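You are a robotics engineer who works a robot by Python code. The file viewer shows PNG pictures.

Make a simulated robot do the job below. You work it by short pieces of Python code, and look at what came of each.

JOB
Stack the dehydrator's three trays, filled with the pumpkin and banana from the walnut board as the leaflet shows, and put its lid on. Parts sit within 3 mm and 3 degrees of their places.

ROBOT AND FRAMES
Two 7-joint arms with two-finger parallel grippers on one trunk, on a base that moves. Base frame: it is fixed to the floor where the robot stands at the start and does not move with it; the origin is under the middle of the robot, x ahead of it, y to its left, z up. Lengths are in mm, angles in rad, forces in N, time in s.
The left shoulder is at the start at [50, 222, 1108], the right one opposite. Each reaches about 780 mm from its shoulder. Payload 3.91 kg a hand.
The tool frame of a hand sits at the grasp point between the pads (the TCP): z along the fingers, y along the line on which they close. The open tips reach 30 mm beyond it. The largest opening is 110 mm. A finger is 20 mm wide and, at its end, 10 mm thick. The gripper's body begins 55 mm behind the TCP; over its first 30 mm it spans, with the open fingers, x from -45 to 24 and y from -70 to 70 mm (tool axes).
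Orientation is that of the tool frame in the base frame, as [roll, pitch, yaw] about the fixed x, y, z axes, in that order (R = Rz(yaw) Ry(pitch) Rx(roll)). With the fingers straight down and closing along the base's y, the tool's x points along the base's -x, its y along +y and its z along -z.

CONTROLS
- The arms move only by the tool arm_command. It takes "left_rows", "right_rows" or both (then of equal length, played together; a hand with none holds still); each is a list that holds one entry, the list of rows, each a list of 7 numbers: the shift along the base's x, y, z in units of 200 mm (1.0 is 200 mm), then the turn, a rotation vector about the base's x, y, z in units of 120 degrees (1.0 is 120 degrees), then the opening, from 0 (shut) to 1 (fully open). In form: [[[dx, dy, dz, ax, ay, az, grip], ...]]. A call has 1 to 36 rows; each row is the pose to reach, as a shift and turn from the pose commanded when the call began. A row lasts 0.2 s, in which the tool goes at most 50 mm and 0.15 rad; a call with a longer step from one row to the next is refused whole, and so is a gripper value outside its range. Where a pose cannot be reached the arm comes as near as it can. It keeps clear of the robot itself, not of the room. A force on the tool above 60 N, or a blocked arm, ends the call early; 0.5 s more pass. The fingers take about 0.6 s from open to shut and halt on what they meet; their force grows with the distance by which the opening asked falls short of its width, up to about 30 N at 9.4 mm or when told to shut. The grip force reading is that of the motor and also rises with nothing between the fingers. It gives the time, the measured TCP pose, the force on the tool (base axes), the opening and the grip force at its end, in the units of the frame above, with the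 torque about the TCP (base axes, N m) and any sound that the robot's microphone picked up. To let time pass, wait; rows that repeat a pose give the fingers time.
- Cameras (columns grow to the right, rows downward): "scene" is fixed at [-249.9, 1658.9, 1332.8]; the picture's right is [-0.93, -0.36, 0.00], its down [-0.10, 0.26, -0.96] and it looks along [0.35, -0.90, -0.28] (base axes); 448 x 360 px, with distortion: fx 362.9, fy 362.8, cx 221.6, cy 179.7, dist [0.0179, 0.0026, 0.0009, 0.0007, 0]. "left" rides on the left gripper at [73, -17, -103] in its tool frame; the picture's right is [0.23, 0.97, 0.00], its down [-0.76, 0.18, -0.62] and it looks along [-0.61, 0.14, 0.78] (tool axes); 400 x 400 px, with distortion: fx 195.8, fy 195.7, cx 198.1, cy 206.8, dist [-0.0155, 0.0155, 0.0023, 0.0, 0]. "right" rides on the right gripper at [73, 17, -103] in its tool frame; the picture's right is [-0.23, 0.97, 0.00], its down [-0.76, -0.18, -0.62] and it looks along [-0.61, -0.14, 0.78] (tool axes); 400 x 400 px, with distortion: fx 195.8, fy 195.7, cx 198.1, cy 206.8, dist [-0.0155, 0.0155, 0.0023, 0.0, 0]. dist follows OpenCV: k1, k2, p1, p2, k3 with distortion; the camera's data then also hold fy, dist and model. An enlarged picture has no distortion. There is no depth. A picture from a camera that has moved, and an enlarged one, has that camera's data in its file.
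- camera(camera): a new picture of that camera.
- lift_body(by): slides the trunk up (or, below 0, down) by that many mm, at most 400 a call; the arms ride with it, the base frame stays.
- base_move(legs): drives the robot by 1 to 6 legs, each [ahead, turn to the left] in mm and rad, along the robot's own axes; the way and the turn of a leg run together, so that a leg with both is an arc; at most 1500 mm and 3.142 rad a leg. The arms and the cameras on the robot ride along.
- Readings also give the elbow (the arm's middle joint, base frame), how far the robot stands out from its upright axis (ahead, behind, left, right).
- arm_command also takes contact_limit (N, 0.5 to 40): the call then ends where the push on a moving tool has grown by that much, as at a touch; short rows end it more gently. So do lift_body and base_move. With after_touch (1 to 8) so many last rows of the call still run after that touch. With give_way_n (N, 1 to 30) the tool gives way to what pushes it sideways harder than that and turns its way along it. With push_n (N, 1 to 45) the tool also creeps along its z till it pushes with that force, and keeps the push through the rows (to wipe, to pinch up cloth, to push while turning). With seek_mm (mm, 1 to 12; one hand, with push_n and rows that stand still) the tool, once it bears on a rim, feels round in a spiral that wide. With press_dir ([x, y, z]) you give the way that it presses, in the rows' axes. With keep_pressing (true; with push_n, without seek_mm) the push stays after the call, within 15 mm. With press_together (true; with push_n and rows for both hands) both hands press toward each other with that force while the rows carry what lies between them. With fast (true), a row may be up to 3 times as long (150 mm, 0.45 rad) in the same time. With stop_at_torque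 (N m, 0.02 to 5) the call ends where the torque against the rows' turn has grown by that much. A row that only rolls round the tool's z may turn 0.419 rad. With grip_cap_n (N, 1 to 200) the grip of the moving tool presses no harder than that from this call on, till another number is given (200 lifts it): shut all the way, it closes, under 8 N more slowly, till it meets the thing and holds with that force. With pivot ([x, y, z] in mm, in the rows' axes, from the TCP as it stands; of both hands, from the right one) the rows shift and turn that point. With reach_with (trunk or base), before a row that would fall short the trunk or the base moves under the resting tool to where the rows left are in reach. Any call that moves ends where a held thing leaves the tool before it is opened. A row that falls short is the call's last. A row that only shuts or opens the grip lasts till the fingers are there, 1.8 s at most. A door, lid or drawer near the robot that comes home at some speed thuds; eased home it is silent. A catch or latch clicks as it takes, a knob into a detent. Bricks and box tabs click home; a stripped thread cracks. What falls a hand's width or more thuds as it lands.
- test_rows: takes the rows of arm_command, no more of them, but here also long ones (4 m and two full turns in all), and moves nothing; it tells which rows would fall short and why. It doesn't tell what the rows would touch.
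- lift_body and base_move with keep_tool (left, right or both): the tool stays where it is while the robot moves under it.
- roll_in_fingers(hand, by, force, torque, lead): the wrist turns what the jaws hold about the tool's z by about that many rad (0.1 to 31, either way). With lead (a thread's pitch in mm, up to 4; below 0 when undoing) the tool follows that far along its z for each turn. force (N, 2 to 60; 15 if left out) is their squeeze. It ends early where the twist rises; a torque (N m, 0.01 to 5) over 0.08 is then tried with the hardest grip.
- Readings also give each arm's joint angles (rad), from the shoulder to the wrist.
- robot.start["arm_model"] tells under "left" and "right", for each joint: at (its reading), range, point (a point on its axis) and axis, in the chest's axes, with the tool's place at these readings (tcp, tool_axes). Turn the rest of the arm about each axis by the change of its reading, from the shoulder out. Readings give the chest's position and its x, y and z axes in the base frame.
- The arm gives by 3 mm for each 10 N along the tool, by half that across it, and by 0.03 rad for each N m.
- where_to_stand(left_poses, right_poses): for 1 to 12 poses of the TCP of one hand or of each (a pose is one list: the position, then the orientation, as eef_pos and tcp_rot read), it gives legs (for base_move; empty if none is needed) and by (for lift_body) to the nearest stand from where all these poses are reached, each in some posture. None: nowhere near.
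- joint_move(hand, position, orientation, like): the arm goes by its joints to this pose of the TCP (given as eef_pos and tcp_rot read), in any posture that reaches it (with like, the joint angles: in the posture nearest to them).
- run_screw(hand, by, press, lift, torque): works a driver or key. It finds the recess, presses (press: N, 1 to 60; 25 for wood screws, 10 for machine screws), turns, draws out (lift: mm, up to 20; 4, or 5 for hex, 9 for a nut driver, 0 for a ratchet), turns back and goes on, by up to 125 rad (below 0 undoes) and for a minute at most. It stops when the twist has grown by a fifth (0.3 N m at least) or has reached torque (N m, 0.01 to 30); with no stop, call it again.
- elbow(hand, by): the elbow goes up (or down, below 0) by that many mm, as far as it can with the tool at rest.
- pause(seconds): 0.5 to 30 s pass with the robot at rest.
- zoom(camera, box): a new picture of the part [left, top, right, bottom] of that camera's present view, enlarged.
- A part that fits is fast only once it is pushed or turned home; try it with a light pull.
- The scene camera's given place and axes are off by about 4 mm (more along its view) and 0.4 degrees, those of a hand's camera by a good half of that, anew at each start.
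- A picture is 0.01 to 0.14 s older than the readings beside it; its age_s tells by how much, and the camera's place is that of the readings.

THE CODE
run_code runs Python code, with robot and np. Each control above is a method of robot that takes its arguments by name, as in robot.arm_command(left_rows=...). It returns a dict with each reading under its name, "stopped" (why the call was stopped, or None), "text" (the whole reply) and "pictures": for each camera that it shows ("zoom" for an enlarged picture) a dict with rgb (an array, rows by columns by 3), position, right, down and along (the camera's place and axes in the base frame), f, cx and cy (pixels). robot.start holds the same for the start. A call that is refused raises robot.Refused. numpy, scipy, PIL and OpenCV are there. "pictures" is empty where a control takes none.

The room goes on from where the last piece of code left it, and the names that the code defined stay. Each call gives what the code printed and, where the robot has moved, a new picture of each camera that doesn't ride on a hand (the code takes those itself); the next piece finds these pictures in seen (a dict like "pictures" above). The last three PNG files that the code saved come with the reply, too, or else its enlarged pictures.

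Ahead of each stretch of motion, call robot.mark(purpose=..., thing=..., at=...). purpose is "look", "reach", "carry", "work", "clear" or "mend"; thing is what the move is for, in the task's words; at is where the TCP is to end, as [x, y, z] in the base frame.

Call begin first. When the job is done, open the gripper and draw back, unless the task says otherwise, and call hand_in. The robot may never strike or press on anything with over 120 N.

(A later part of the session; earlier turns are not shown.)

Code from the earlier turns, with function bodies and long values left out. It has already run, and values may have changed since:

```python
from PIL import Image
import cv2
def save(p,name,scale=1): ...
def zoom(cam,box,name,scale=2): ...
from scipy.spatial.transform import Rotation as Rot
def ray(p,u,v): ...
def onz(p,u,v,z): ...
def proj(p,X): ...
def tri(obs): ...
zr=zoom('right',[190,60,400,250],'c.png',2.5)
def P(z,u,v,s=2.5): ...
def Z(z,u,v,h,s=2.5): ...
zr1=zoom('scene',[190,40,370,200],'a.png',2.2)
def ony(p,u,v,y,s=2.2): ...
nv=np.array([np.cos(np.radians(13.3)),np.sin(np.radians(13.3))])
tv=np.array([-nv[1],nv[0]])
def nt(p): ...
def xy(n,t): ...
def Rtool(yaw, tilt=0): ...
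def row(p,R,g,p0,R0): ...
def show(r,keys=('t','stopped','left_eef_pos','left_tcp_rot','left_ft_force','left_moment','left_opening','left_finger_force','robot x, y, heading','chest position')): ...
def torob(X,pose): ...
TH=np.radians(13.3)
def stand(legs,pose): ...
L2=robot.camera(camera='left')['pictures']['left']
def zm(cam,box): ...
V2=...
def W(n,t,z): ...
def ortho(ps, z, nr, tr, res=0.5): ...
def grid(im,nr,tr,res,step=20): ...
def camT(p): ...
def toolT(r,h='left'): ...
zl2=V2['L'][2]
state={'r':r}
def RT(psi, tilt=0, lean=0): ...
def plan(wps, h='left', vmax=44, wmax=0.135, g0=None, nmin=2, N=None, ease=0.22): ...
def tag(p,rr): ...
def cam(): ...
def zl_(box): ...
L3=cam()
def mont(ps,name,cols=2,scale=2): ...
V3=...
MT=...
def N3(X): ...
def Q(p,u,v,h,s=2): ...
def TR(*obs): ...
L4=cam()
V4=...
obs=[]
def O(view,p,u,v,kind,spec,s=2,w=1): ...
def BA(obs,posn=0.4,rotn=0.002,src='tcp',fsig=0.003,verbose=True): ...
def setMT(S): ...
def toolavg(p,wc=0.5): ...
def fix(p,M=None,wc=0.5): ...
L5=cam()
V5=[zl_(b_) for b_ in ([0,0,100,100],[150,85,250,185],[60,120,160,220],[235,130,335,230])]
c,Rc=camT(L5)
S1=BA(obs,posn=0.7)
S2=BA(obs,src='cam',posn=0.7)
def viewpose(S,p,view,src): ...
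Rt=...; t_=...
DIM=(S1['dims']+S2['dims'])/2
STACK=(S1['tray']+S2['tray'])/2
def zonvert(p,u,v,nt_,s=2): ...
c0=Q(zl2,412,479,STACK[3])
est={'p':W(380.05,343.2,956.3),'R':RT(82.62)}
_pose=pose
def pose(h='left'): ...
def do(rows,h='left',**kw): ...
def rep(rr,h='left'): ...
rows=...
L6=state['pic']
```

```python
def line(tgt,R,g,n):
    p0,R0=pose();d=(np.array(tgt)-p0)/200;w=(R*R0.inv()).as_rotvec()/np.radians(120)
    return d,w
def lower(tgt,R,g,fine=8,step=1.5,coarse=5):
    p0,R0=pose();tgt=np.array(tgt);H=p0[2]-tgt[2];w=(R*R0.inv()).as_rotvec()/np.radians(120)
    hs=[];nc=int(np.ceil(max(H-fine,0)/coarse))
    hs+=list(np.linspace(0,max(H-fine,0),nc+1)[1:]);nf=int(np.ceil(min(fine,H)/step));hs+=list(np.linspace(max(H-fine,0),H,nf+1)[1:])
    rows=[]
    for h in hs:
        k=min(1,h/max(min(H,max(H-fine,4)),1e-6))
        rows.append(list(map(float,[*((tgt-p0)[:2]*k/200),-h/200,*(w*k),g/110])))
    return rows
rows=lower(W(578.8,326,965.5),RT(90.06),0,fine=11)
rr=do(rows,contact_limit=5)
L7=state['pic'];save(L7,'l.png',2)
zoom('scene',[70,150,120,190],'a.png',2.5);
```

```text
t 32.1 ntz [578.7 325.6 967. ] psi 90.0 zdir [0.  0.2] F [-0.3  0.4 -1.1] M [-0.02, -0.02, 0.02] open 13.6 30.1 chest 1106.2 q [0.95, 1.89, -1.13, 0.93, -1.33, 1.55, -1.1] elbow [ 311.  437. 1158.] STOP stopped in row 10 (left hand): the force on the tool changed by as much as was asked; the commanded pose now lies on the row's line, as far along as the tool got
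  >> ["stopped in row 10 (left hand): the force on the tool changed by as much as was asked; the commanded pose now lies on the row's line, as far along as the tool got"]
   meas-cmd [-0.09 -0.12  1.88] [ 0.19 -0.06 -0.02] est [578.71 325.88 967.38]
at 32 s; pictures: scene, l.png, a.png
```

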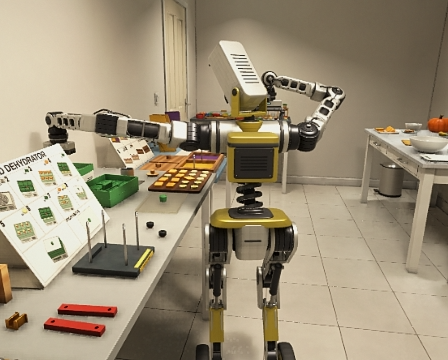

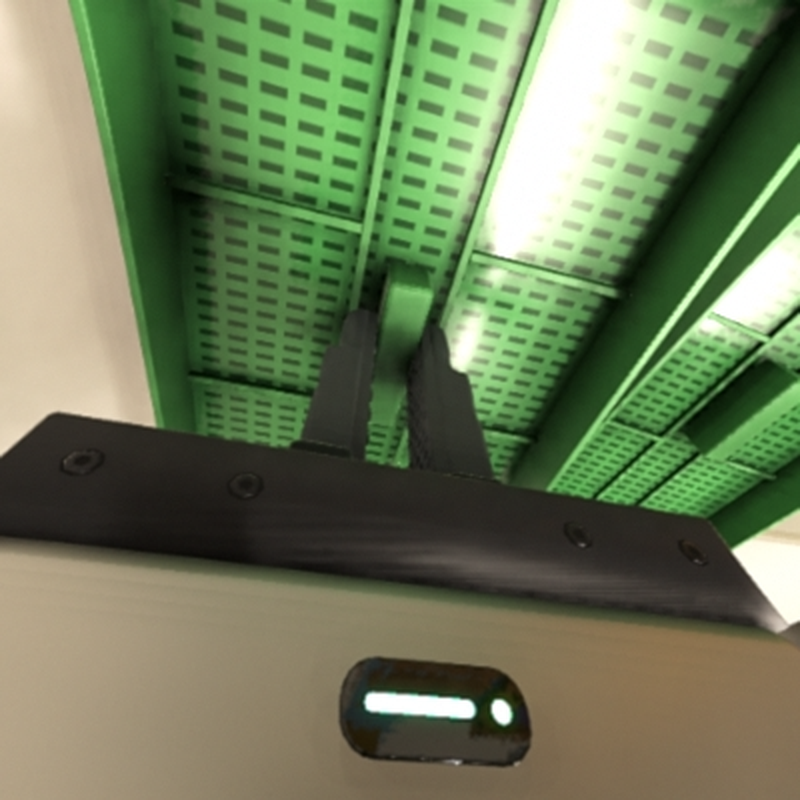

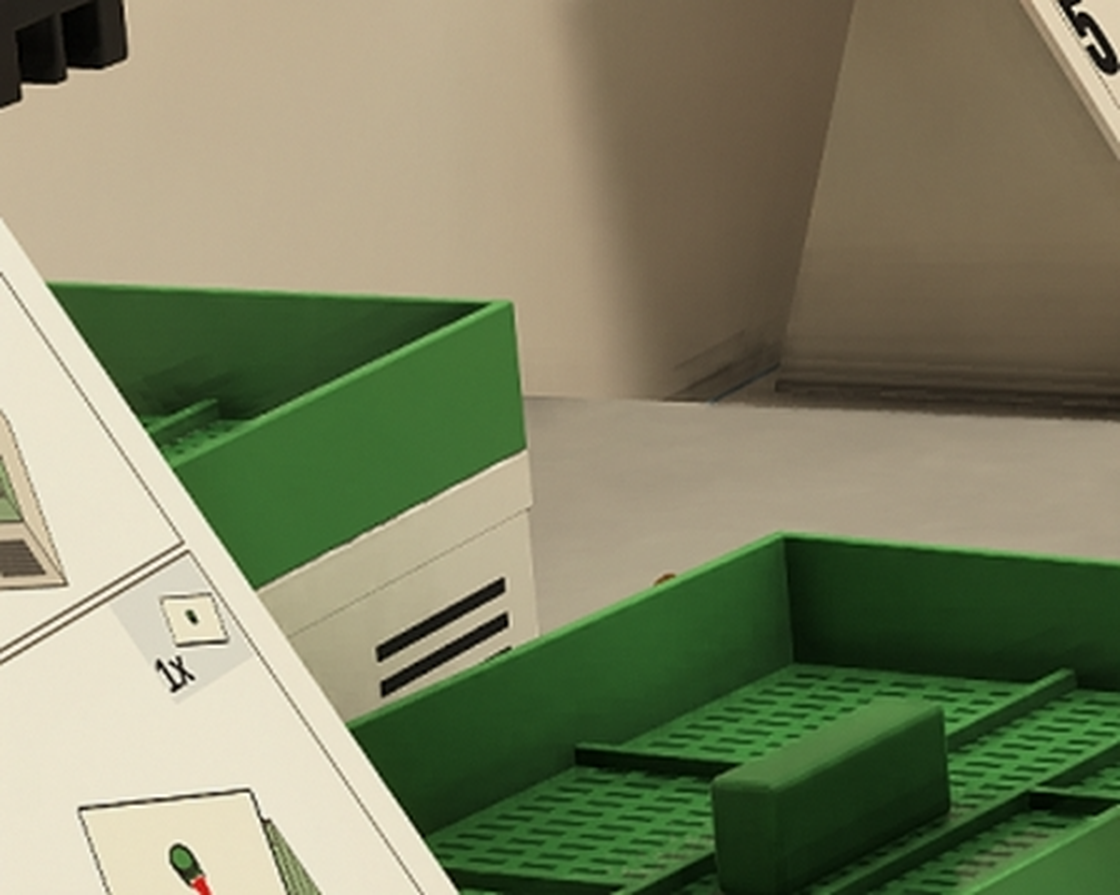

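```python
def crop(p,X,half,scale):
    return None
zs3=zm('scene',[30,165,70,197]);zs5=zm('scene',[3,214,48,250]);zs7=zm('scene',[50,187,90,219]);zs4=zm('scene',[48,153,88,185])
mont([zs3,zs5],'a.png',scale=2);mont([zs7,zs4],'b.png',scale=2)
```

```text
at 32 s; pictures: a.png, b.png
```

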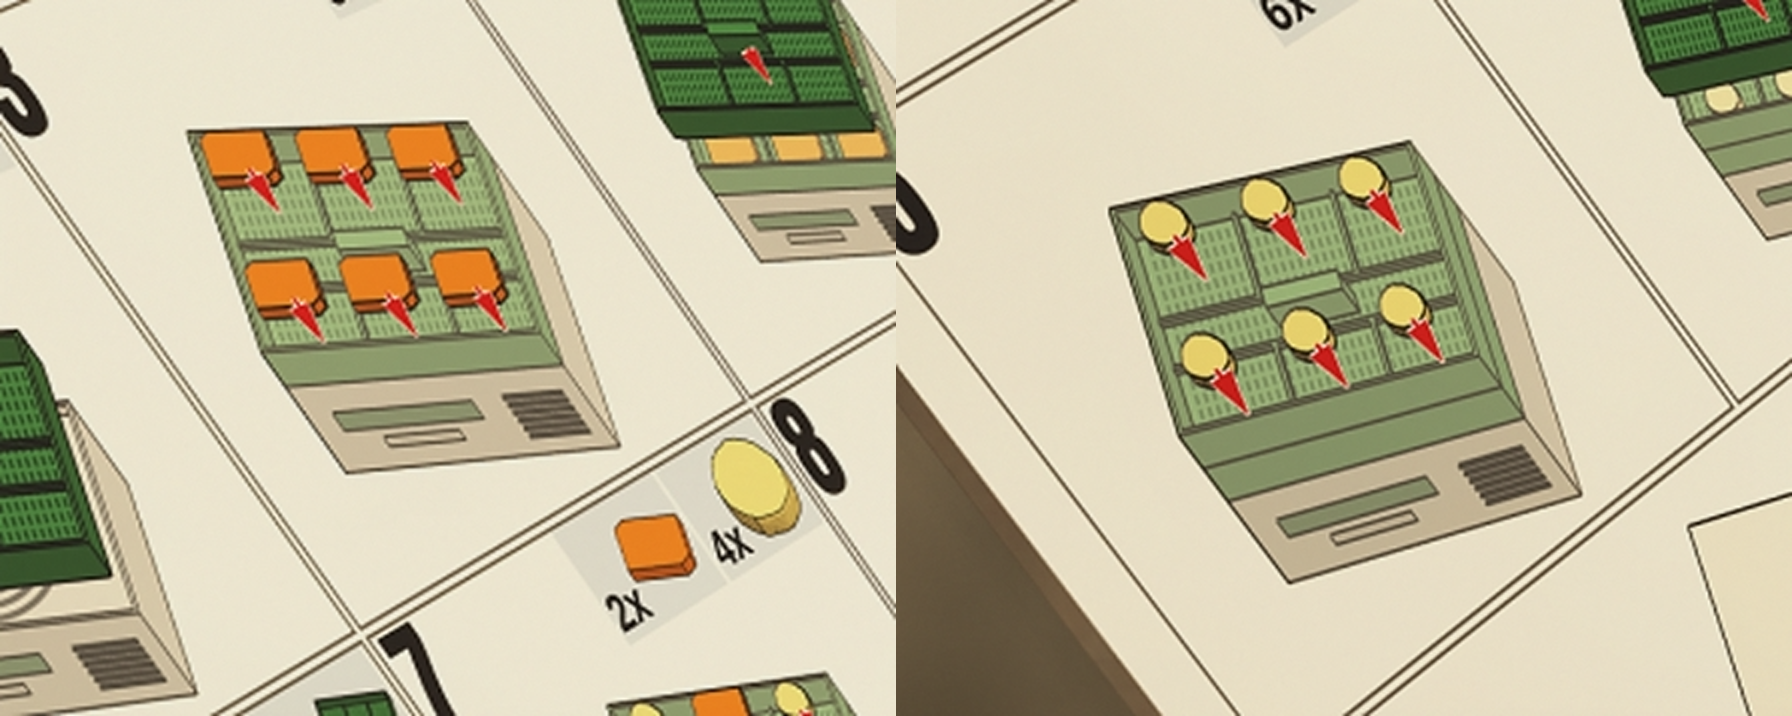

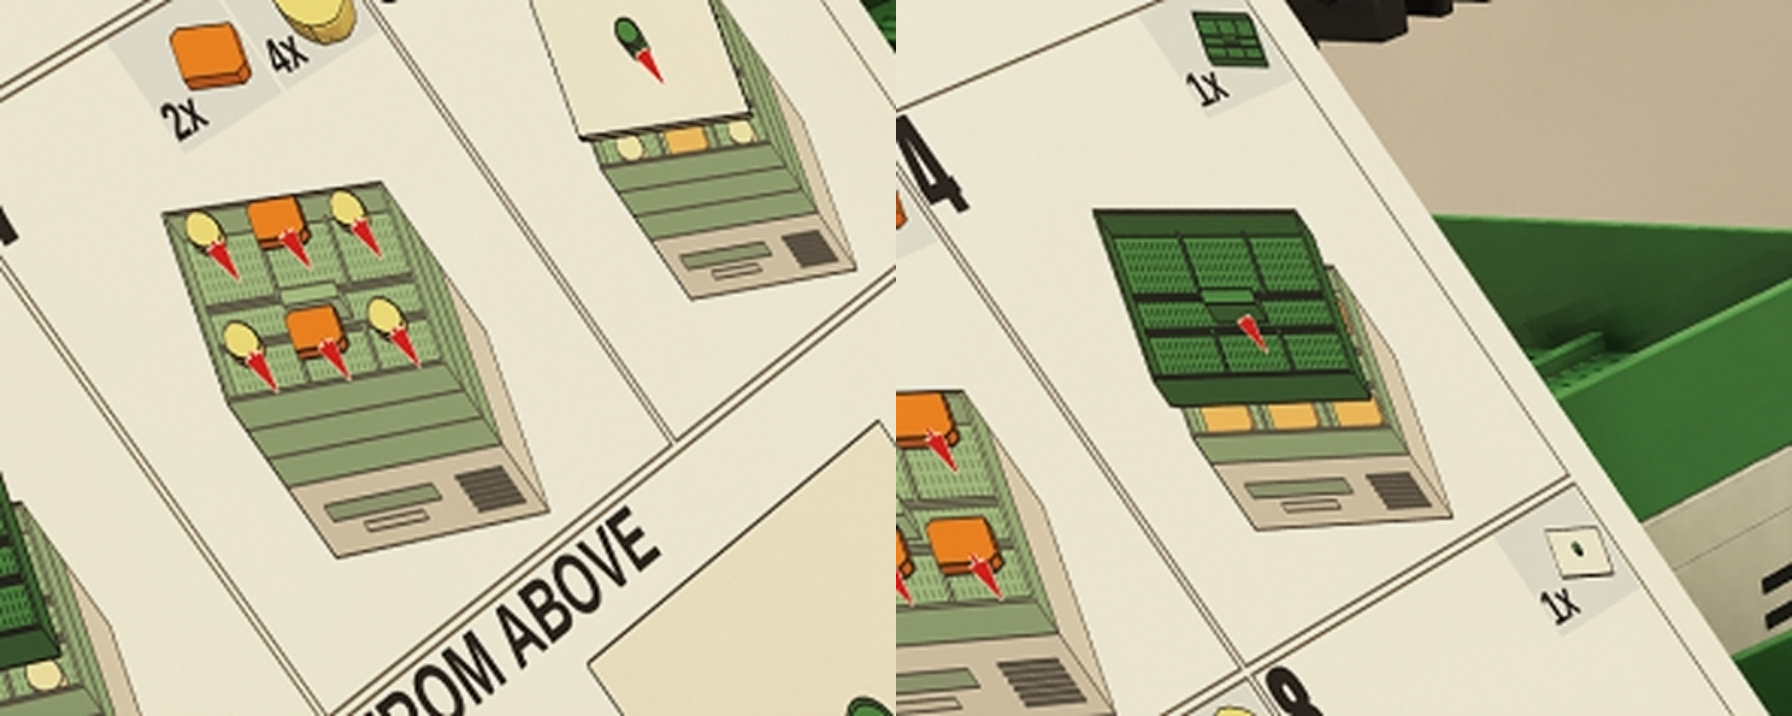

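```python
for cs,ps in (([(1109,208),(1411,141),(1479,355),(1180,435)],[(1163,222),(1264,199),(1360,177),(1205,355),(1305,329),(1402,304)]),([(187,130),(467,122),(539,332),(262,353)],[(236,153),(329,149),(421,145),(280,282),(374,277),(465,272)]),([(163,213),(382,182),(441,364),(228,404)],[(203,230),(274,219),(346,208),(242,340),(314,328),(384,316)])):
    H=cv2.getPerspectiveTransform(np.float32(cs),np.float32([(-110,80),(110,80),(110,-80),(-110,-80)]))
    q=cv2.perspectiveTransform(np.float32([ps]),H)[0];print(q.round(1).tolist(),'row gap',(q[:3,1]-q[3:,1]).mean(),'col gap',(q[2,0]-q[0,0]+q[5,0]-q[3,0])/4)
def seg_pieces(im,nr,tr,res):
    hsv=cv2.cvtColor(im,cv2.COLOR_RGB2HSV).astype(int);f=im.astype(int)
    m=((f[...,0]>205)&(f[...,1]>125)).astype(np.uint8)
    m=cv2.morphologyEx(m,cv2.MORPH_OPEN,np.ones((5,5),np.uint8))
    out=[]
    for c in cv2.findContours(m,cv2.RETR_EXTERNAL,cv2.CHAIN_APPROX_NONE)[0]:
        A=cv2.contourArea(c)*res*res
        if not 600<A<2000: continue
        M=cv2.moments(c);x,y=M['m10']/M['m00'],M['m01']/M['m00'];(rx,ry),(w,h),a=cv2.minAreaRect(c)
        if w<h: w,h,a=h,w,a+90
        a=(a+90)%180-90
        out.append(dict(kind='P' if A>1200 else 'B',n=nr[1]-y*res,t=tr[1]-x*res,yaw=-a,L=w*res,Wd=h*res,A=A,c=c))
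    return out
nr,tr=(0,270),(-90,260)
o1=ortho([fix(p) for p in [L2]+V2['L'][:2]],869,nr,tr,0.25)
PC=seg_pieces(o1,nr,tr,0.25)
for q in sorted(PC,key=lambda q:(round((q['n']-50)/55),-q['t'])): print(q['kind'],np.round([q['n'],q['t'],q['yaw'],q['L'],q['Wd'],q['A']],1))
im=o1.copy();cv2.drawContours(im,[q['c'] for q in PC],-1,(0,0,255),1);Image.fromarray(grid(im,nr,tr,.25)).save('a.png')
```

```text
[[-77.80000305175781, 62.70000076293945], [-5.699999809265137, 62.70000076293945], [65.5, 62.900001525878906], [-77.5999984741211, -32.0], [-5.699999809265137, -31.600000381469727], [66.80000305175781, -31.299999237060547]] row gap 94.41583 col gap 71.93176
[[-79.5, 62.400001525878906], [-7.800000190734863, 63.099998474121094], [66.0, 63.79999923706055], [-79.0999984741211, -31.0], [-6.599999904632568, -31.600000381469727], [66.5, -32.0]] row gap 94.62115 col gap 72.8012
[[-78.5999984741211, 62.0], [-8.199999809265137, 62.400001525878906], [65.5, 62.79999923706055], [-76.9000015258789, -30.799999237060547], [-4.599999904632568, -31.200000762939453], [68.0999984741211, -31.399999618530273]] row gap 93.55859 col gap 72.25546
B [ 53.  198.7  52.4  32.4  31.3 792.5]
B [ 50.7 134.8  24.   32.6  31.4 805.6]
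B [ 50.6  72.1  59.7  33.1  31.7 824.4]
B [ 47.9  12.2  63.4  33.8  31.9 846.2]
B [ 47.5 -49.   83.3  33.5  32.2 848. ]
B [103.9 199.2  -0.   32.2  31.  785.8]
B [107.3 137.2  90.   32.   31.8 800.1]
P [ 104.8   70.7   43.8   50.    34.  1628.4]
B [102.1   9.  -70.7  33.   32.  832.7]
B [106.6 -51.8 -36.9  33.1  32.7 844. ]
P [ 161.8  189.    -1.5   49.7   33.7 1592. ]
P [ 161.6  110.1    4.7   49.8   33.9 1606.9]
P [ 159.6   33.3   -8.7   50.1   34.3 1631.5]
P [ 161.3  -42.1   -3.7   50.4   34.3 1644.4]
P [ 217.1  185.     5.4   49.9   34.  1610.1]
P [ 217.7  108.1   -6.5   49.9   34.  1620.5]
B [217.   39.5  14.7  32.7  31.9 813.4]
P [ 214.3  -41.4   -0.8   50.1   34.3 1642.6]
at 32 s; pictures: a.png
```

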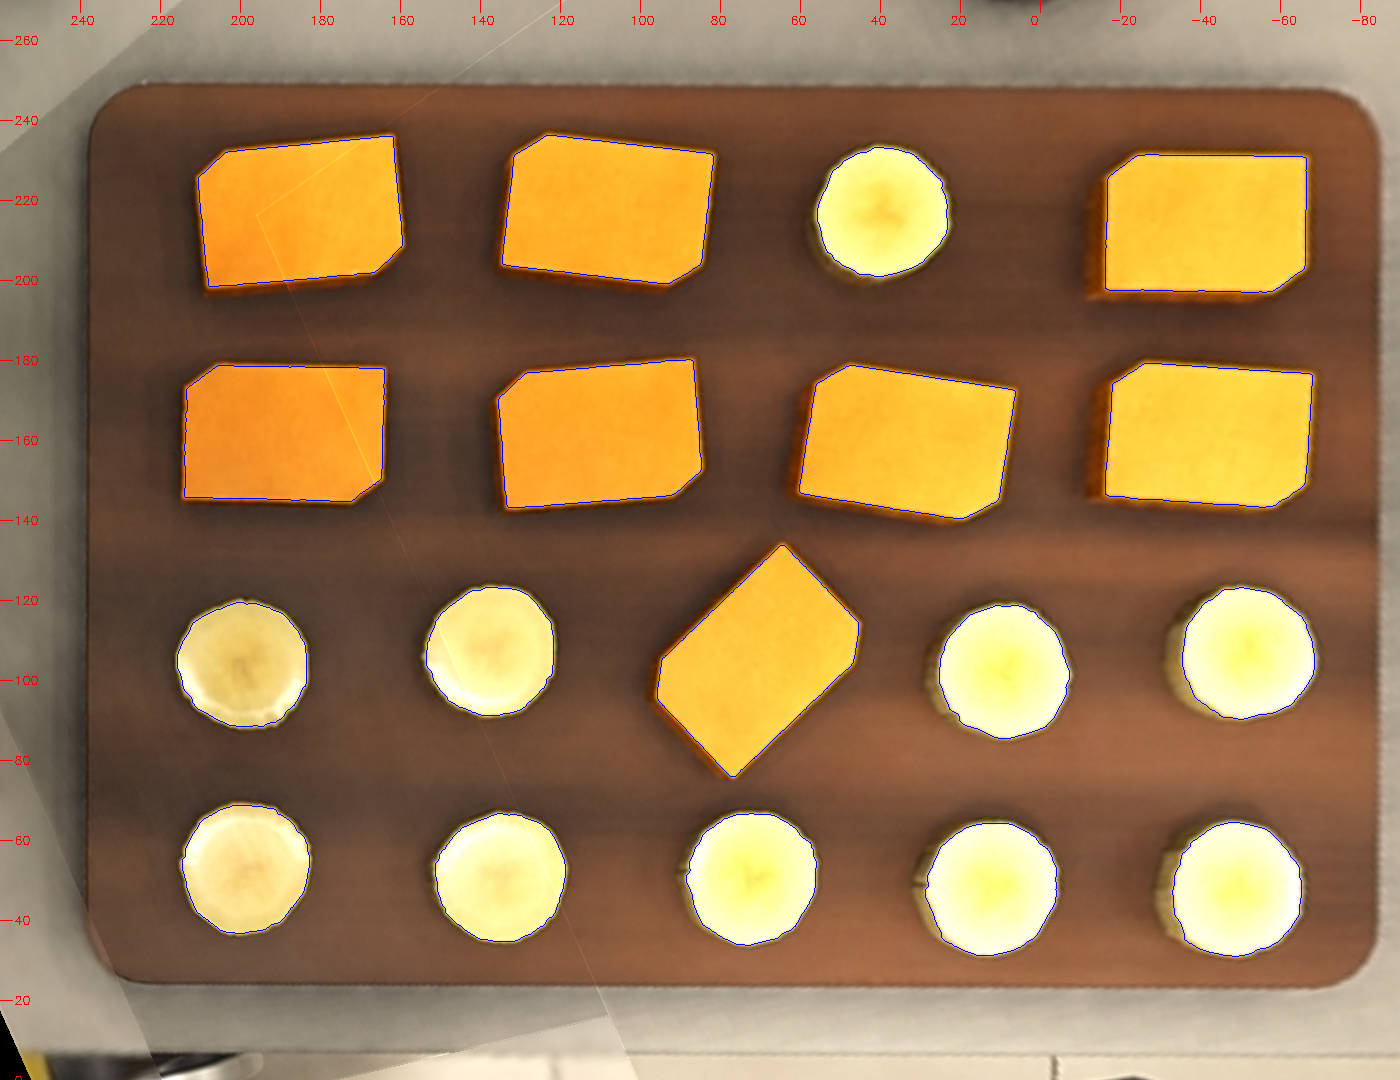

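```python
def near(n,t): return min(PC,key=lambda q:np.hypot(q['n']-n,q['t']-t))
def opened(g,n=2): return [[0.,0,0,0,0,0,g/110]]*n
q=near(214,-41)
pre=W(q['n'],q['t'],945)
state['g_left']=34
p0,R0_=pose();n0,t0,z0=N3(p0)
rows=opened(34,1)+plan([(W(n0,t0,z0+25),R0_,36),(W(n0-50,t0-25,1020),R0_,42),(W(q['n']+45,q['t']+45,995),RT(90+q['yaw']),42),(pre,RT(90+q['yaw']),42)])
print(len(rows),robot.test_rows(left_rows=[rows])['text'])
robot.mark(purpose='reach',thing='pumpkin slab 1',at=list(W(q['n'],q['t'],892)))
rr=do(rows)
L8=state['pic'];save(L8,'l.png',2)
V8=[zl_([140,90,260,210]),zl_([240,100,380,240])];mont(V8,'a.png')
```

```text
17 every row is in reach
t 36.2 ntz [215.2 -42.  946. ] psi 89.1 zdir [-0.1  0.2] F [ 1.1 -1.4  0.2] M [-0.02, -0.02, -0.02] open 42.5 0.0 chest 1106.7 q [1.21, 1.04, -1.0, 1.73, -1.71, 1.85, 0.41] elbow [ 314.  218. 1059.]  
   meas-cmd [ 0.42 -0.47  0.97] [ 0.26  0.11 -0.03] est [214.52 -41.69 945.58]
at 36 s; pictures: scene, l.png, a.png
```

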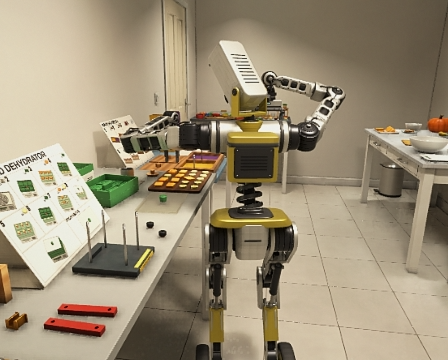

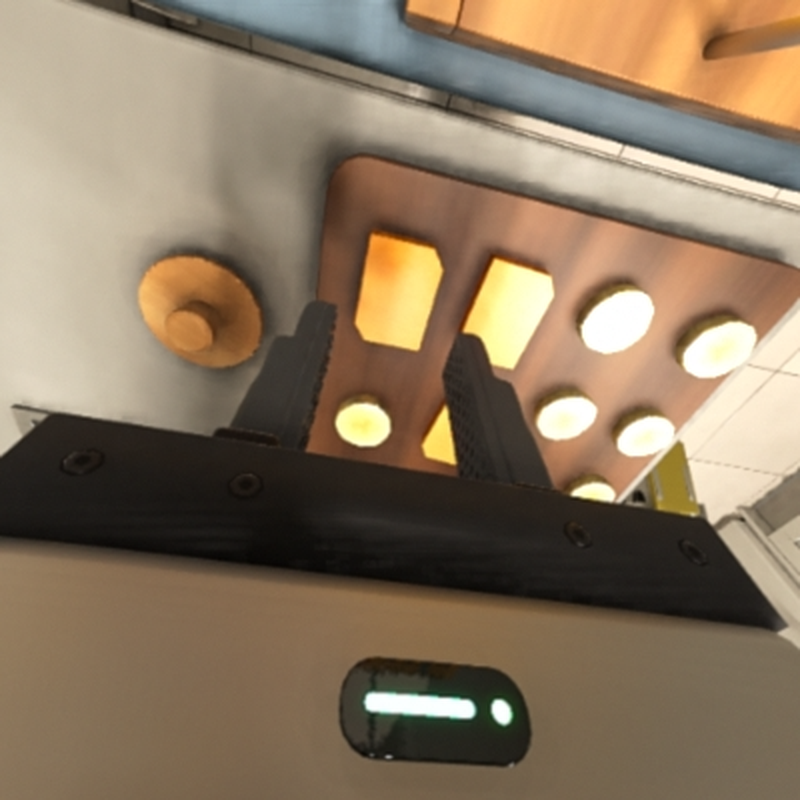

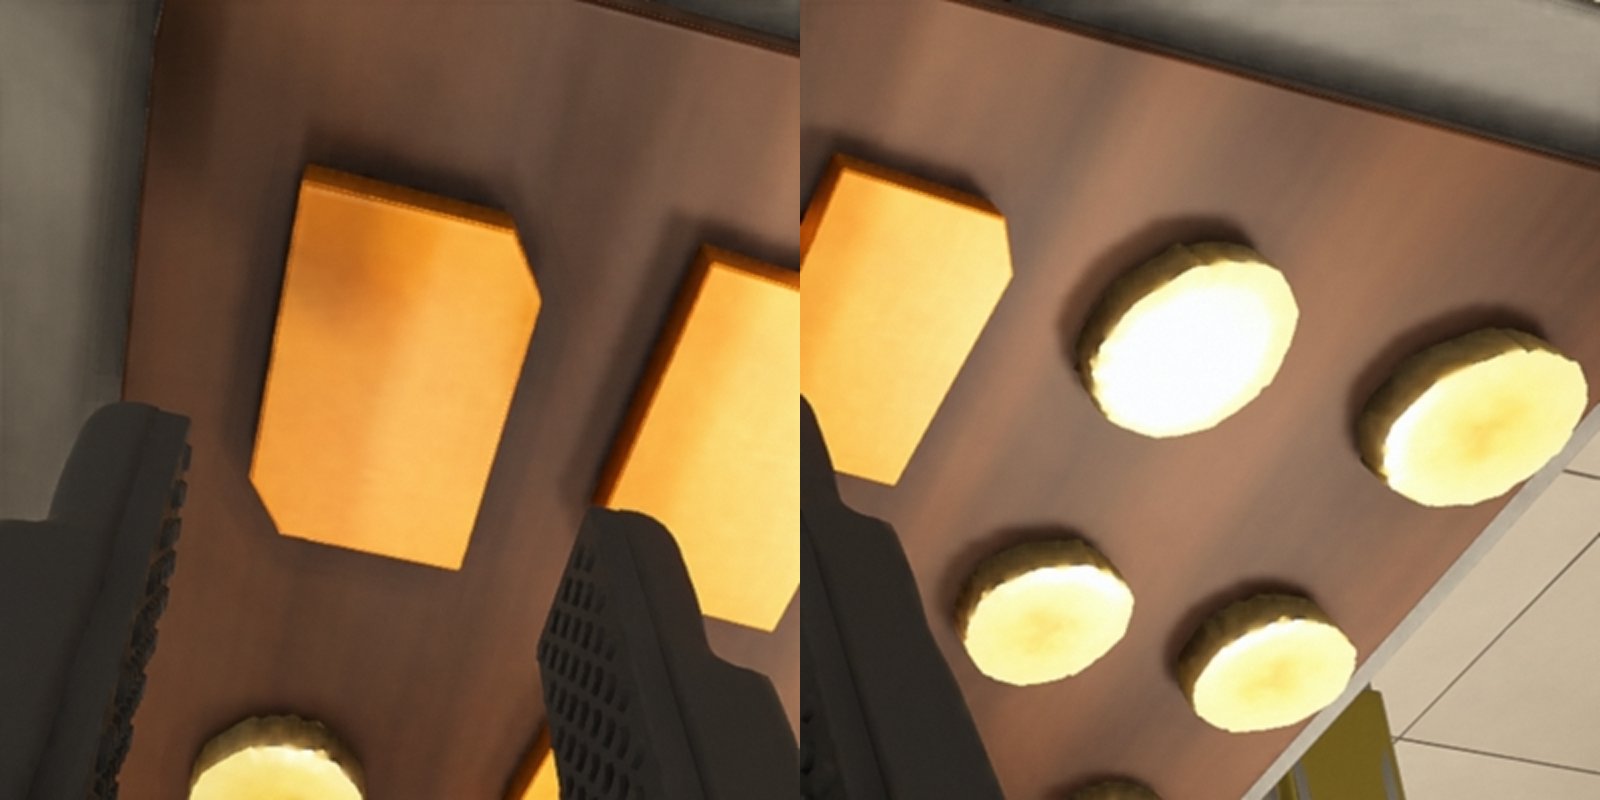

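```python
nr,tr=(20,250),(-80,70)
for z in (866,869,872):
    A_=seg_pieces(ortho([fix(p) for p in [L2]+V2['L'][:2]],z,nr,tr,.25),nr,tr,.25)
    B_=seg_pieces(ortho([fix(p) for p in [L8]+V8],z,nr,tr,.25),nr,tr,.25)
    for q2 in B_:
        q1=min(A_,key=lambda q:np.hypot(q['n']-q2['n'],q['t']-q2['t']))
        print(z,q2['kind'],np.round([q2['n'],q2['t'],q2['yaw'],q2['L'],q2['Wd']],1),np.round([q2['n']-q1['n'],q2['t']-q1['t']],1))
c=Q(V8[0],712,262,869);print('thick',869-zonvert(V8[0],705,243,c))
c=Q(V8[0],305,180,869);print('thick',869-zonvert(V8[0],308,163,c))
c=Q(V8[0],516,230,869);print('thick',869-zonvert(V8[0],511,213,c))
print('rod foot',Q(L8,710,48,860),'top',TR((zr,14,838,2.5),(zr1,70,565,2.2)))
```

```text
866 B [41.5 16.4 90.  33.5 32.5] [-6.2  5.9]
866 B [ 41.1 -46.5  78.7  33.7  32.2] [-6.1  4.7]
866 B [ 97.1  13.3 -73.1  33.5  32.6] [-5.1  5.9]
866 B [101.8 -49.2  -0.   33.2  32.8] [-4.9  4.7]
866 P [156.7 -41.7  -3.7  51.1  34.4] [-5.3  2.5]
866 P [210.9 -36.4  -0.7  50.8  34.2] [-4.4  7.1]
866 B [215.1  44.3  13.4  32.9  32.3] [-2.9  6.3]
869 B [44.6 14.3 60.6 33.2 31.8] [-3.3  2.1]
869 B [ 44.2 -47.6  78.7  33.   31.6] [-3.3  1.5]
869 B [ 99.3  11.2 -73.1  32.9  32.1] [-2.8  2.2]
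869 B [104.  -50.3 -37.9  33.   32. ] [-2.6  1.5]
869 P [157.9 -42.8  -3.9  50.2  33.9] [-3.4 -0.7]
869 P [211.2 -37.6  -0.7  50.   33.7] [-3.1  3.8]
869 B [215.4  41.7  14.   32.4  31.7] [-1.6  2.3]
872 B [47.7 12.2 90.  32.5 31.5] [-0.4 -1.7]
872 B [ 47.4 -48.6  79.7  32.5  31.1] [-0.4 -1.7]
872 B [101.5   9.2 -74.1  32.3  31.6] [-0.4 -1.6]
872 B [106.1 -51.3  -0.   32.   31.8] [-0.3 -1.7]
872 P [159.1 -44.   -3.7  49.4  33.3] [-1.6 -4. ]
872 P [211.5 -38.9  -0.   49.   33. ] [-1.8  0.5]
872 B [215.6  39.1  45.   31.8  31.3] [-0.3 -1.8]
thick 7.169833950427233
thick 8.384826646499391
thick 7.7898878250193775
rod foot [ 125.31 -146.88] top (array([ 130.39, -149.5 ,  922.4 ]), [1.2, 1.2])
at 36 s; pictures: none, as the robot has not moved
```

```python
def tag(p,rr):
    p['tcp']=toolT(rr);p['est']=est_snapshot;return p
est_snapshot=None
def fix(p,M=None,wc=0.5):
    M=M or MT
    if 'tcp' not in p: return p
    t_,Rt=p['est'] if p.get('est') is not None else toolavg(p,wc)
    q=dict(p);Rc=Rt@M['R'];q['position']=t_+Rt@M['c'];q['right'],q['down'],q['along']=Rc.T;return q
_do=do
def do(rows,**kw):
    global est_snapshot
    rr=_do(rows,**kw);est_snapshot=(est['p'].copy(),est['R'].as_matrix());state['pic']['est']=est_snapshot;return rr
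est_snapshot=(est['p'].copy(),est['R'].as_matrix())
for p in [L8]+V8: p['est']=est_snapshot
ZT=871.0;ZG=895.0
nr,tr=(0,270),(-90,260)
PC=seg_pieces(ortho([fix(p) for p in [L2]+V2['L'][:2]],ZT,nr,tr,0.25),nr,tr,0.25)
nr,tr=(20,250),(-80,70)
B_=seg_pieces(ortho([fix(p) for p in [L8]+V8],ZT,nr,tr,.25),nr,tr,.25)
for q2 in B_:
    q1=near(q2['n'],q2['t']);print(q2['kind'],np.round([q2['n'],q2['t'],q2['yaw'],q2['L'],q2['Wd']],1),np.round([q2['n']-q1['n'],q2['t']-q1['t']],1))
q=min(B_,key=lambda q:np.hypot(q['n']-214,q['t']+41))
tgt=W(q['n'],q['t'],ZG)
rows=plan([(tgt+[0,0,18],RT(90+q['yaw']),42),(tgt,RT(90+q['yaw']),42)],vmax=16)
rows+=[rows[-1],rows[-1][:6]+[0.0]]
rr=do(rows,grip_cap_n=12)
L9=state['pic'];V9=[zl_([150,130,250,230])];mont([L9]+V9,'a.png')
```

```text
B [47.1 12.5 60.6 32.8 31.4] [-1.  -0.9]
B [ 46.6 -48.4  79.7  32.6  31.3] [-1.  -0.8]
B [101.    9.5 -45.   32.5  31.6] [-0.9 -0.6]
B [105.5 -51.1  -0.   32.2  31.8] [-0.9 -0.8]
P [158.7 -43.7  -3.9  49.6  33.4] [-2.2 -3. ]
P [211.3 -38.6  -0.   49.   33.2] [-2.3  1.5]
B [215.4  39.6  14.   31.8  31.3] [-0.9 -0.9]
t 38.5 ntz [211.9 -37.2 894.9] psi 89.9 zdir [-0.  -0.3] F [-0.2  0.2  0.1] M [0.03, -0.01, 0.04] open 33.2 11.9 chest 1106.7 q [1.1, 1.06, -1.03, 1.76, -1.77, 1.72, 0.44] elbow [ 314.  230. 1043.]  
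   meas-cmd [ 0.56  0.59 -0.28] [-0.27 -0.07 -0.03] est [211.48 -38.4  894.92]
at 39 s; pictures: scene, a.png
```

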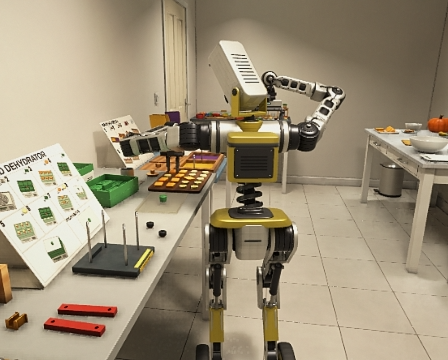

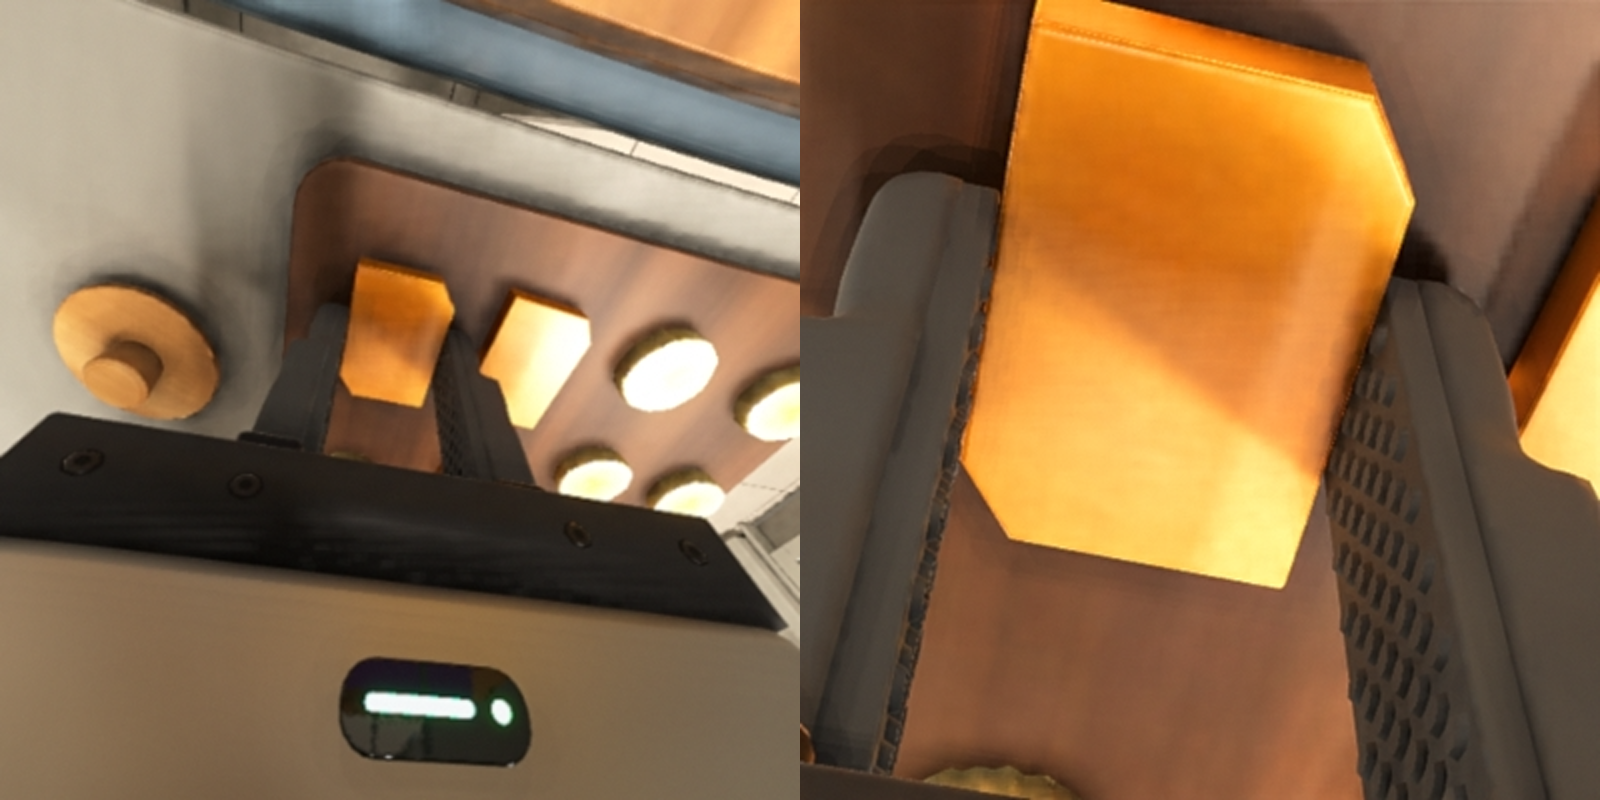

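```python
def intool(p,u,v,z,s=2):
    d=MT['R']@np.array([((u+.5)/s-.5-p['cx'])/p['f'],((v+.5)/s-.5-p['cy'])/p['f'],1]);return (MT['c']+d*(z-MT['c'][2])/d[2])
for z in (22,24,26):
    c=np.array([intool(V9[0],u,v,z)[:2] for u,v in [(234,28),(575,97),(614,203),(483,589),(208,538),(161,461)]])
    print(z,c.round(1).tolist(),'centre',c.mean(0),'len',c[:2,0].mean()-c[3:5,0].mean(),'wid',c[2:4,1].mean()-c[[0,5],1].mean())
TC=np.array([578.7,326.3]);ZF=[931.9,961.9,991.9]
def place_pose(n,t,zf,lean,off=(0,0),depth=32.5,tilt=0,half=17):
    # piece bottom centre is at tool (off, depth) ; returns TCP pose at first touch
    R=RT(90,tilt,lean);Rm=RT(90,0,lean).as_matrix();l=np.radians(lean)
    centre=W(n,t,zf+half*abs(np.sin(l)))
    return centre-Rm@np.array([off[0],off[1],depth]),R
tp,Rp=place_pose(TC[0]+47.2,TC[1]-72,ZF[0],6)
pre=tp-Rp.as_matrix()[:,2]*40
p0,R0_=pose();n0,t0,z0=N3(p0)
rows=plan([(W(n0,t0,z0+25),R0_,0),(W(n0+60,t0+50,985),RT(90),0),(W(540,235,1022),RT(90,0,5),0),(pre,Rp,0)])
print(N3(tp),N3(pre),len(rows),robot.test_rows(left_rows=[rows])['text'])
robot.mark(purpose='carry',thing='pumpkin slab 1 into the first tray',at=list(tp))
rr=do(rows)
L10=state['pic'];V10=[zl_([150,120,260,230]),zl_([110,30,330,250])];save(L10,'l.png',2);mont(V10,'a.png')
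```

```text
22 [[27.0, -16.9], [27.8, 10.4], [20.0, 16.2], [-21.5, 16.4], [-21.5, -11.1], [-13.8, -16.8]] centre [ 3.   -0.31] len 48.905280937412805 wid 33.178007639273375
24 [[26.3, -16.9], [27.2, 10.8], [19.3, 16.7], [-23.0, 16.9], [-23.0, -11.1], [-15.1, -16.8]] centre [ 1.93 -0.08] len 49.704479070273365 wid 33.72019452071209
26 [[25.6, -17.0], [26.5, 11.2], [18.5, 17.2], [-24.4, 17.4], [-24.5, -11.0], [-16.5, -16.9]] centre [0.86 0.16] len 50.50367720313391 wid 34.26238140215082
[622.5 254.3 966. ] [ 618.32  254.3  1005.78] 15 every row is in reach
t 42.0 ntz [ 617.7  254.7 1004.9] psi 89.6 zdir [5.6 0.1] F [ 0.2 -0.7 -0.8] M [0.06, 0.01, -0.01] open 33.2 11.7 chest 1106.7 q [1.23, 1.49, -0.58, 0.61, -2.18, 1.81, -1.19] elbow [ 340.  347. 1110.]  
   meas-cmd [-0.2  -0.29 -0.89] [ 0.09  0.2  -0.32] est [ 618.2   254.12 1005.25]
at 42 s; pictures: scene, l.png, a.png
```

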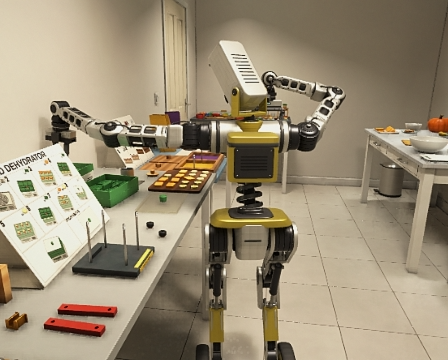

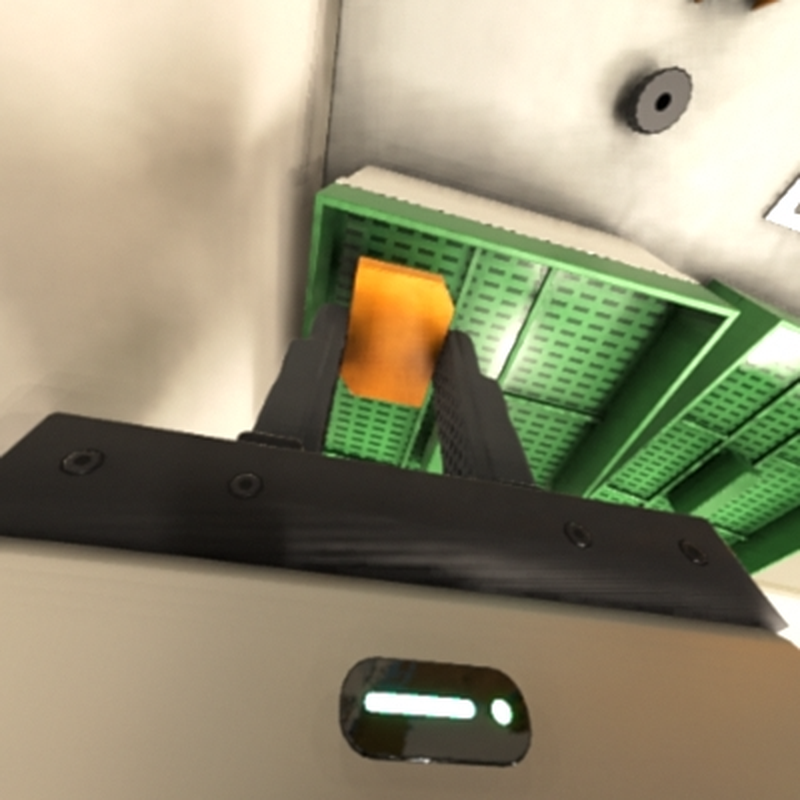

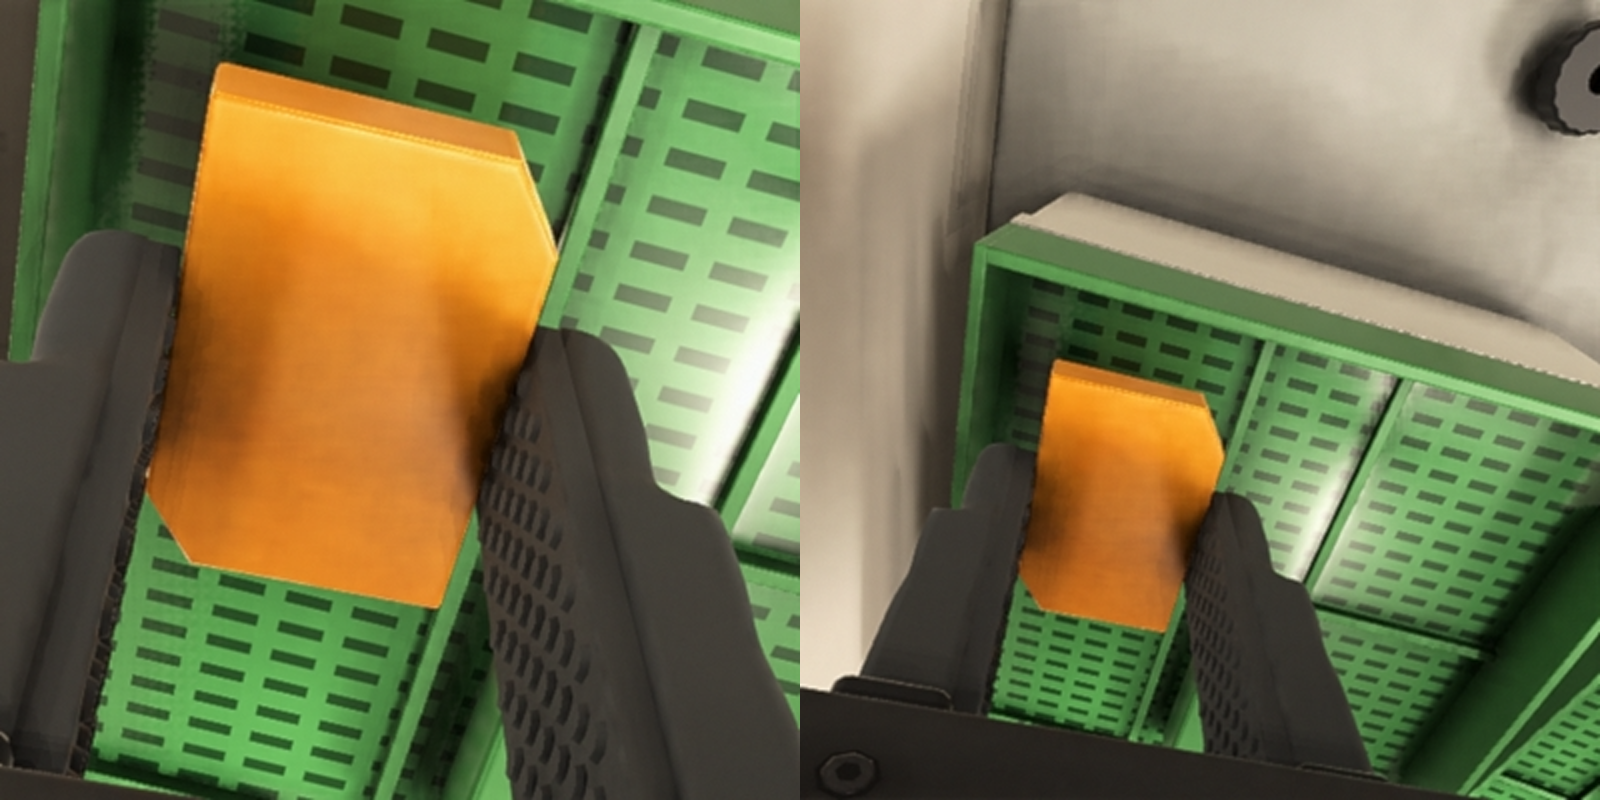

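```python
print('wall',Q(L10,340,20,850),Q(L10,328,170,850))
def trayortho(ps,c,yaw,z,res=0.25,A=85,B=115):
    a=np.arange(A,-A,-res);b_=np.arange(B,-B,-res);Bb,Aa=np.meshgrid(b_,a);c_,s_=np.cos(np.radians(yaw)),np.sin(np.radians(yaw))
    N=c[0]+Aa*c_-Bb*s_;Tt=c[1]+Aa*s_+Bb*c_
    X=np.stack([(N+403)*nv[0]+Tt*tv[0],(N+403)*nv[1]+Tt*tv[1],np.full(N.shape,float(z))],-1).reshape(-1,3)
    out=np.zeros(N.shape+(3,),np.uint8)
    for p in ps:
        uv=proj(p,X).reshape(N.shape+(2,)).astype(np.float32);h,w=p['rgb'].shape[:2]
        ok=(uv[...,0]>=0)&(uv[...,0]<=w-1)&(uv[...,1]>=0)&(uv[...,1]<=h-1)
        im=cv2.remap(np.ascontiguousarray(p['rgb']),uv[...,0],uv[...,1],cv2.INTER_CUBIC);out[ok]=im[ok]
    return out
def slots(im,res=0.25,A=85,B=115):
    g=im[...,1].astype(np.float32);bg=cv2.morphologyEx(cv2.GaussianBlur(g,(0,0),1),cv2.MORPH_CLOSE,np.ones((int(5/res),int(5/res)),np.uint8))
    ratio=cv2.GaussianBlur(g,(0,0),0.8)/np.maximum(bg,1)
    m=((ratio<0.8)&(bg>70)).astype(np.uint8)
    n,lab,stt,cen=cv2.connectedComponentsWithStats(m);out=[]
    for i in range(1,n):
        w,h,ar=stt[i,2]*res,stt[i,3]*res,stt[i,4]*res*res
        if 1.5<w<3.8 and 7<h<9.6 and ar>0.65*w*h: out.append((A-cen[i,1]*res,B-cen[i,0]*res,w,h))
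    return np.array(out)
def withpose(p,vw):
    a=viewpose(S1,p,vw,'tcp');b2=viewpose(S2,p,vw,'cam');q=dict(p);R=Rot.from_matrix([a[1],b2[1]]).mean().as_matrix();q['est']=((a[0]+b2[0])/2,R);return fix(q)
im=trayortho([withpose(p,3) for p in V3['t']+[V3['h']]],STACK[:2],STACK[2],STACK[3]-DIM[4])
im4=trayortho([withpose(p,4) for p in [L4]+V4[4:7]],STACK[:2],STACK[2],STACK[3]-DIM[4])
for I in (im,im4):
    sl=slots(I);print(len(sl),np.median(sl[:,2:],0))
    for ax in (0,1):
        v=np.sort(sl[:,ax]);gr=np.split(v,np.where(np.diff(v)>1.5)[0]+1);print([round(float(np.median(x)),1) for x in gr])
Image.fromarray(np.vstack([im,im4])).save('a.png')
```

```text
wall [681.87 162.01] [680.37 223.77]
255 [2.5  7.25]
[-68.6, -57.9, -47.3, -36.8, -26.3, -5.3, 5.2, 26.3, 36.9, 47.4, 57.9, 68.5]
[-100.2, -94.0, -88.0, -82.0, -75.9, -69.9, -63.8, -57.7, -51.7, -45.6, -39.4, -33.5, -27.4, -21.3, -15.4, -9.1, -3.1, 2.8, 8.9, 15.1, 21.1, 27.1, 39.2, 45.2, 51.3, 57.2, 63.3, 69.5, 75.4, 81.5, 87.5, 93.5, 99.7]
161 [2.5  7.25]
[-68.2, -57.5, -47.0, -36.5, -25.9, -4.8, 5.7, 26.5, 37.1, 47.6, 58.2, 68.7]
[-93.9, -88.1, -82.0, -75.9, -70.0, -63.9, -57.8, -51.7, -45.6, -39.5, -33.2, -27.5, -21.4, -15.5, -9.3, -3.1, 2.8, 8.8, 14.9, 20.8, 26.9, 45.1, 51.3, 57.2, 63.2, 69.5, 75.4, 81.5, 87.5, 93.5, 99.7]
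at 42 s; pictures: a.png
```

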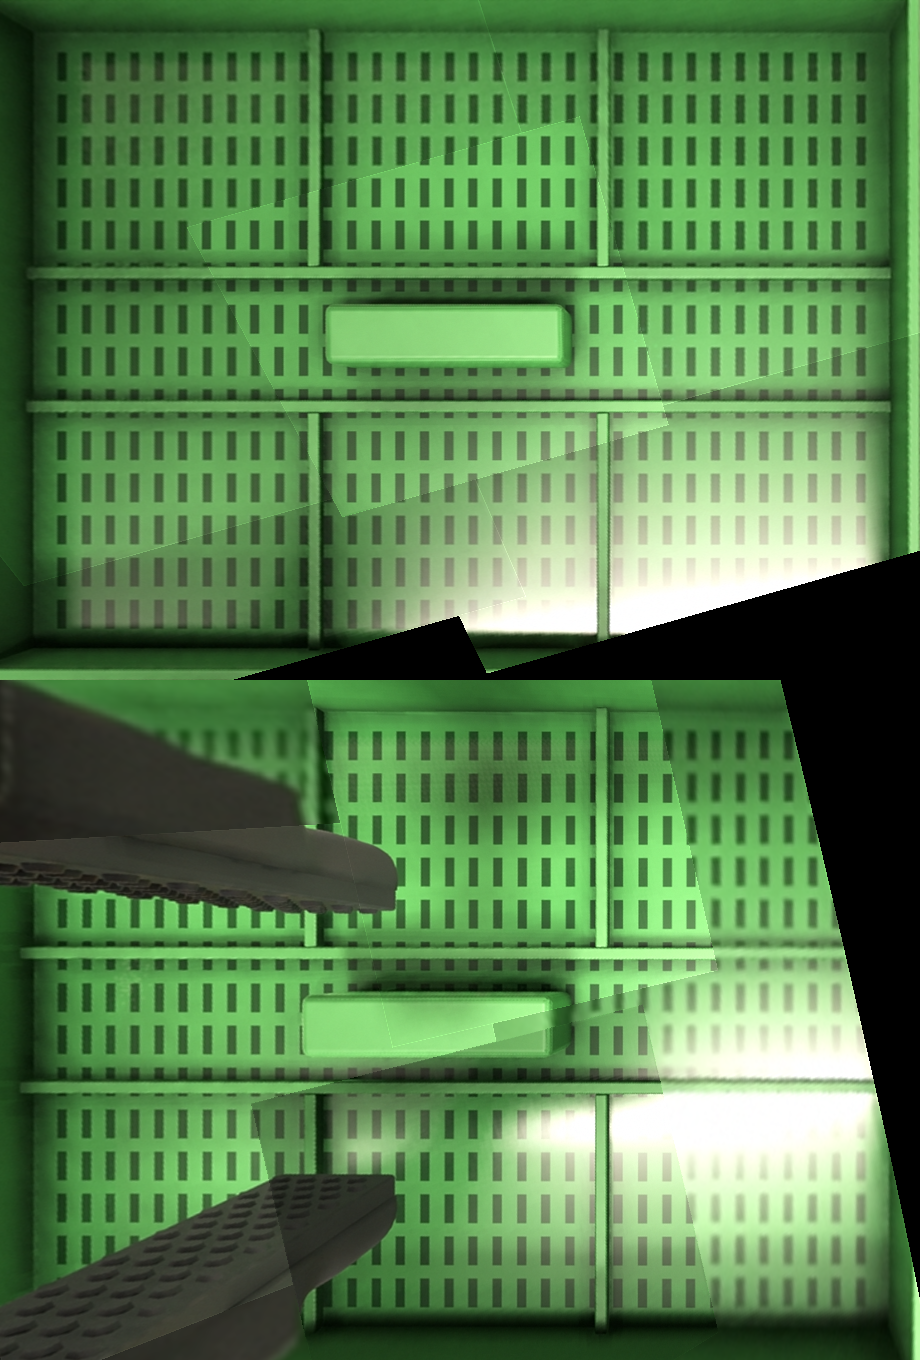

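```python
def onx(p,u,v,x,s=2):
    q=dict(p);q.update(position=MT['c'],right=MT['R'][:,0],down=MT['R'][:,1],along=MT['R'][:,2]);o,d=ray(*P(q,u,v,s));return o+d*(x-o[0])/d[0], o+d*(-55-o[2])/d[2]
for u,v in [(52,413),(712,519),(788,627),(0,462)]: print(onx(L10,u,v,24))
zw=zl_([130,0,210,80]);zw2=zl_([0,60,200,260])
mont([zw,zw2],'a.png')
zg=zoom('scene',[30,90,110,165],'b.png',2.5)
print(proj(zg,[est['p'],est['p']-est['R'].as_matrix()[:,2]*55,est['p']-est['R'].as_matrix()[:,2]*85,est['p']-est['R'].as_matrix()[:,2]*190])*2.5)
zcn=zoom('scene',[150,60,270,200],'c.png',2.5)
```

```text
(array([ 24.  , -54.16, -57.24]), array([ 21.7, -56.2, -55. ]))
(array([ 24.  ,  54.43, -56.95]), array([ 22.01,  57.53, -55.  ]))
(array([ 24.  ,  52.99, -75.4 ]), array([-12.25, 108.24, -55.  ]))
(array([ 24.  , -53.84, -66.7 ]), array([  8.58, -67.44, -55.  ]))
[[464.32 748.73]
 [460.19 597.78]
 [457.9  514.1 ]
 [449.68 213.51]]
at 42 s; pictures: a.png, b.png, c.png
```

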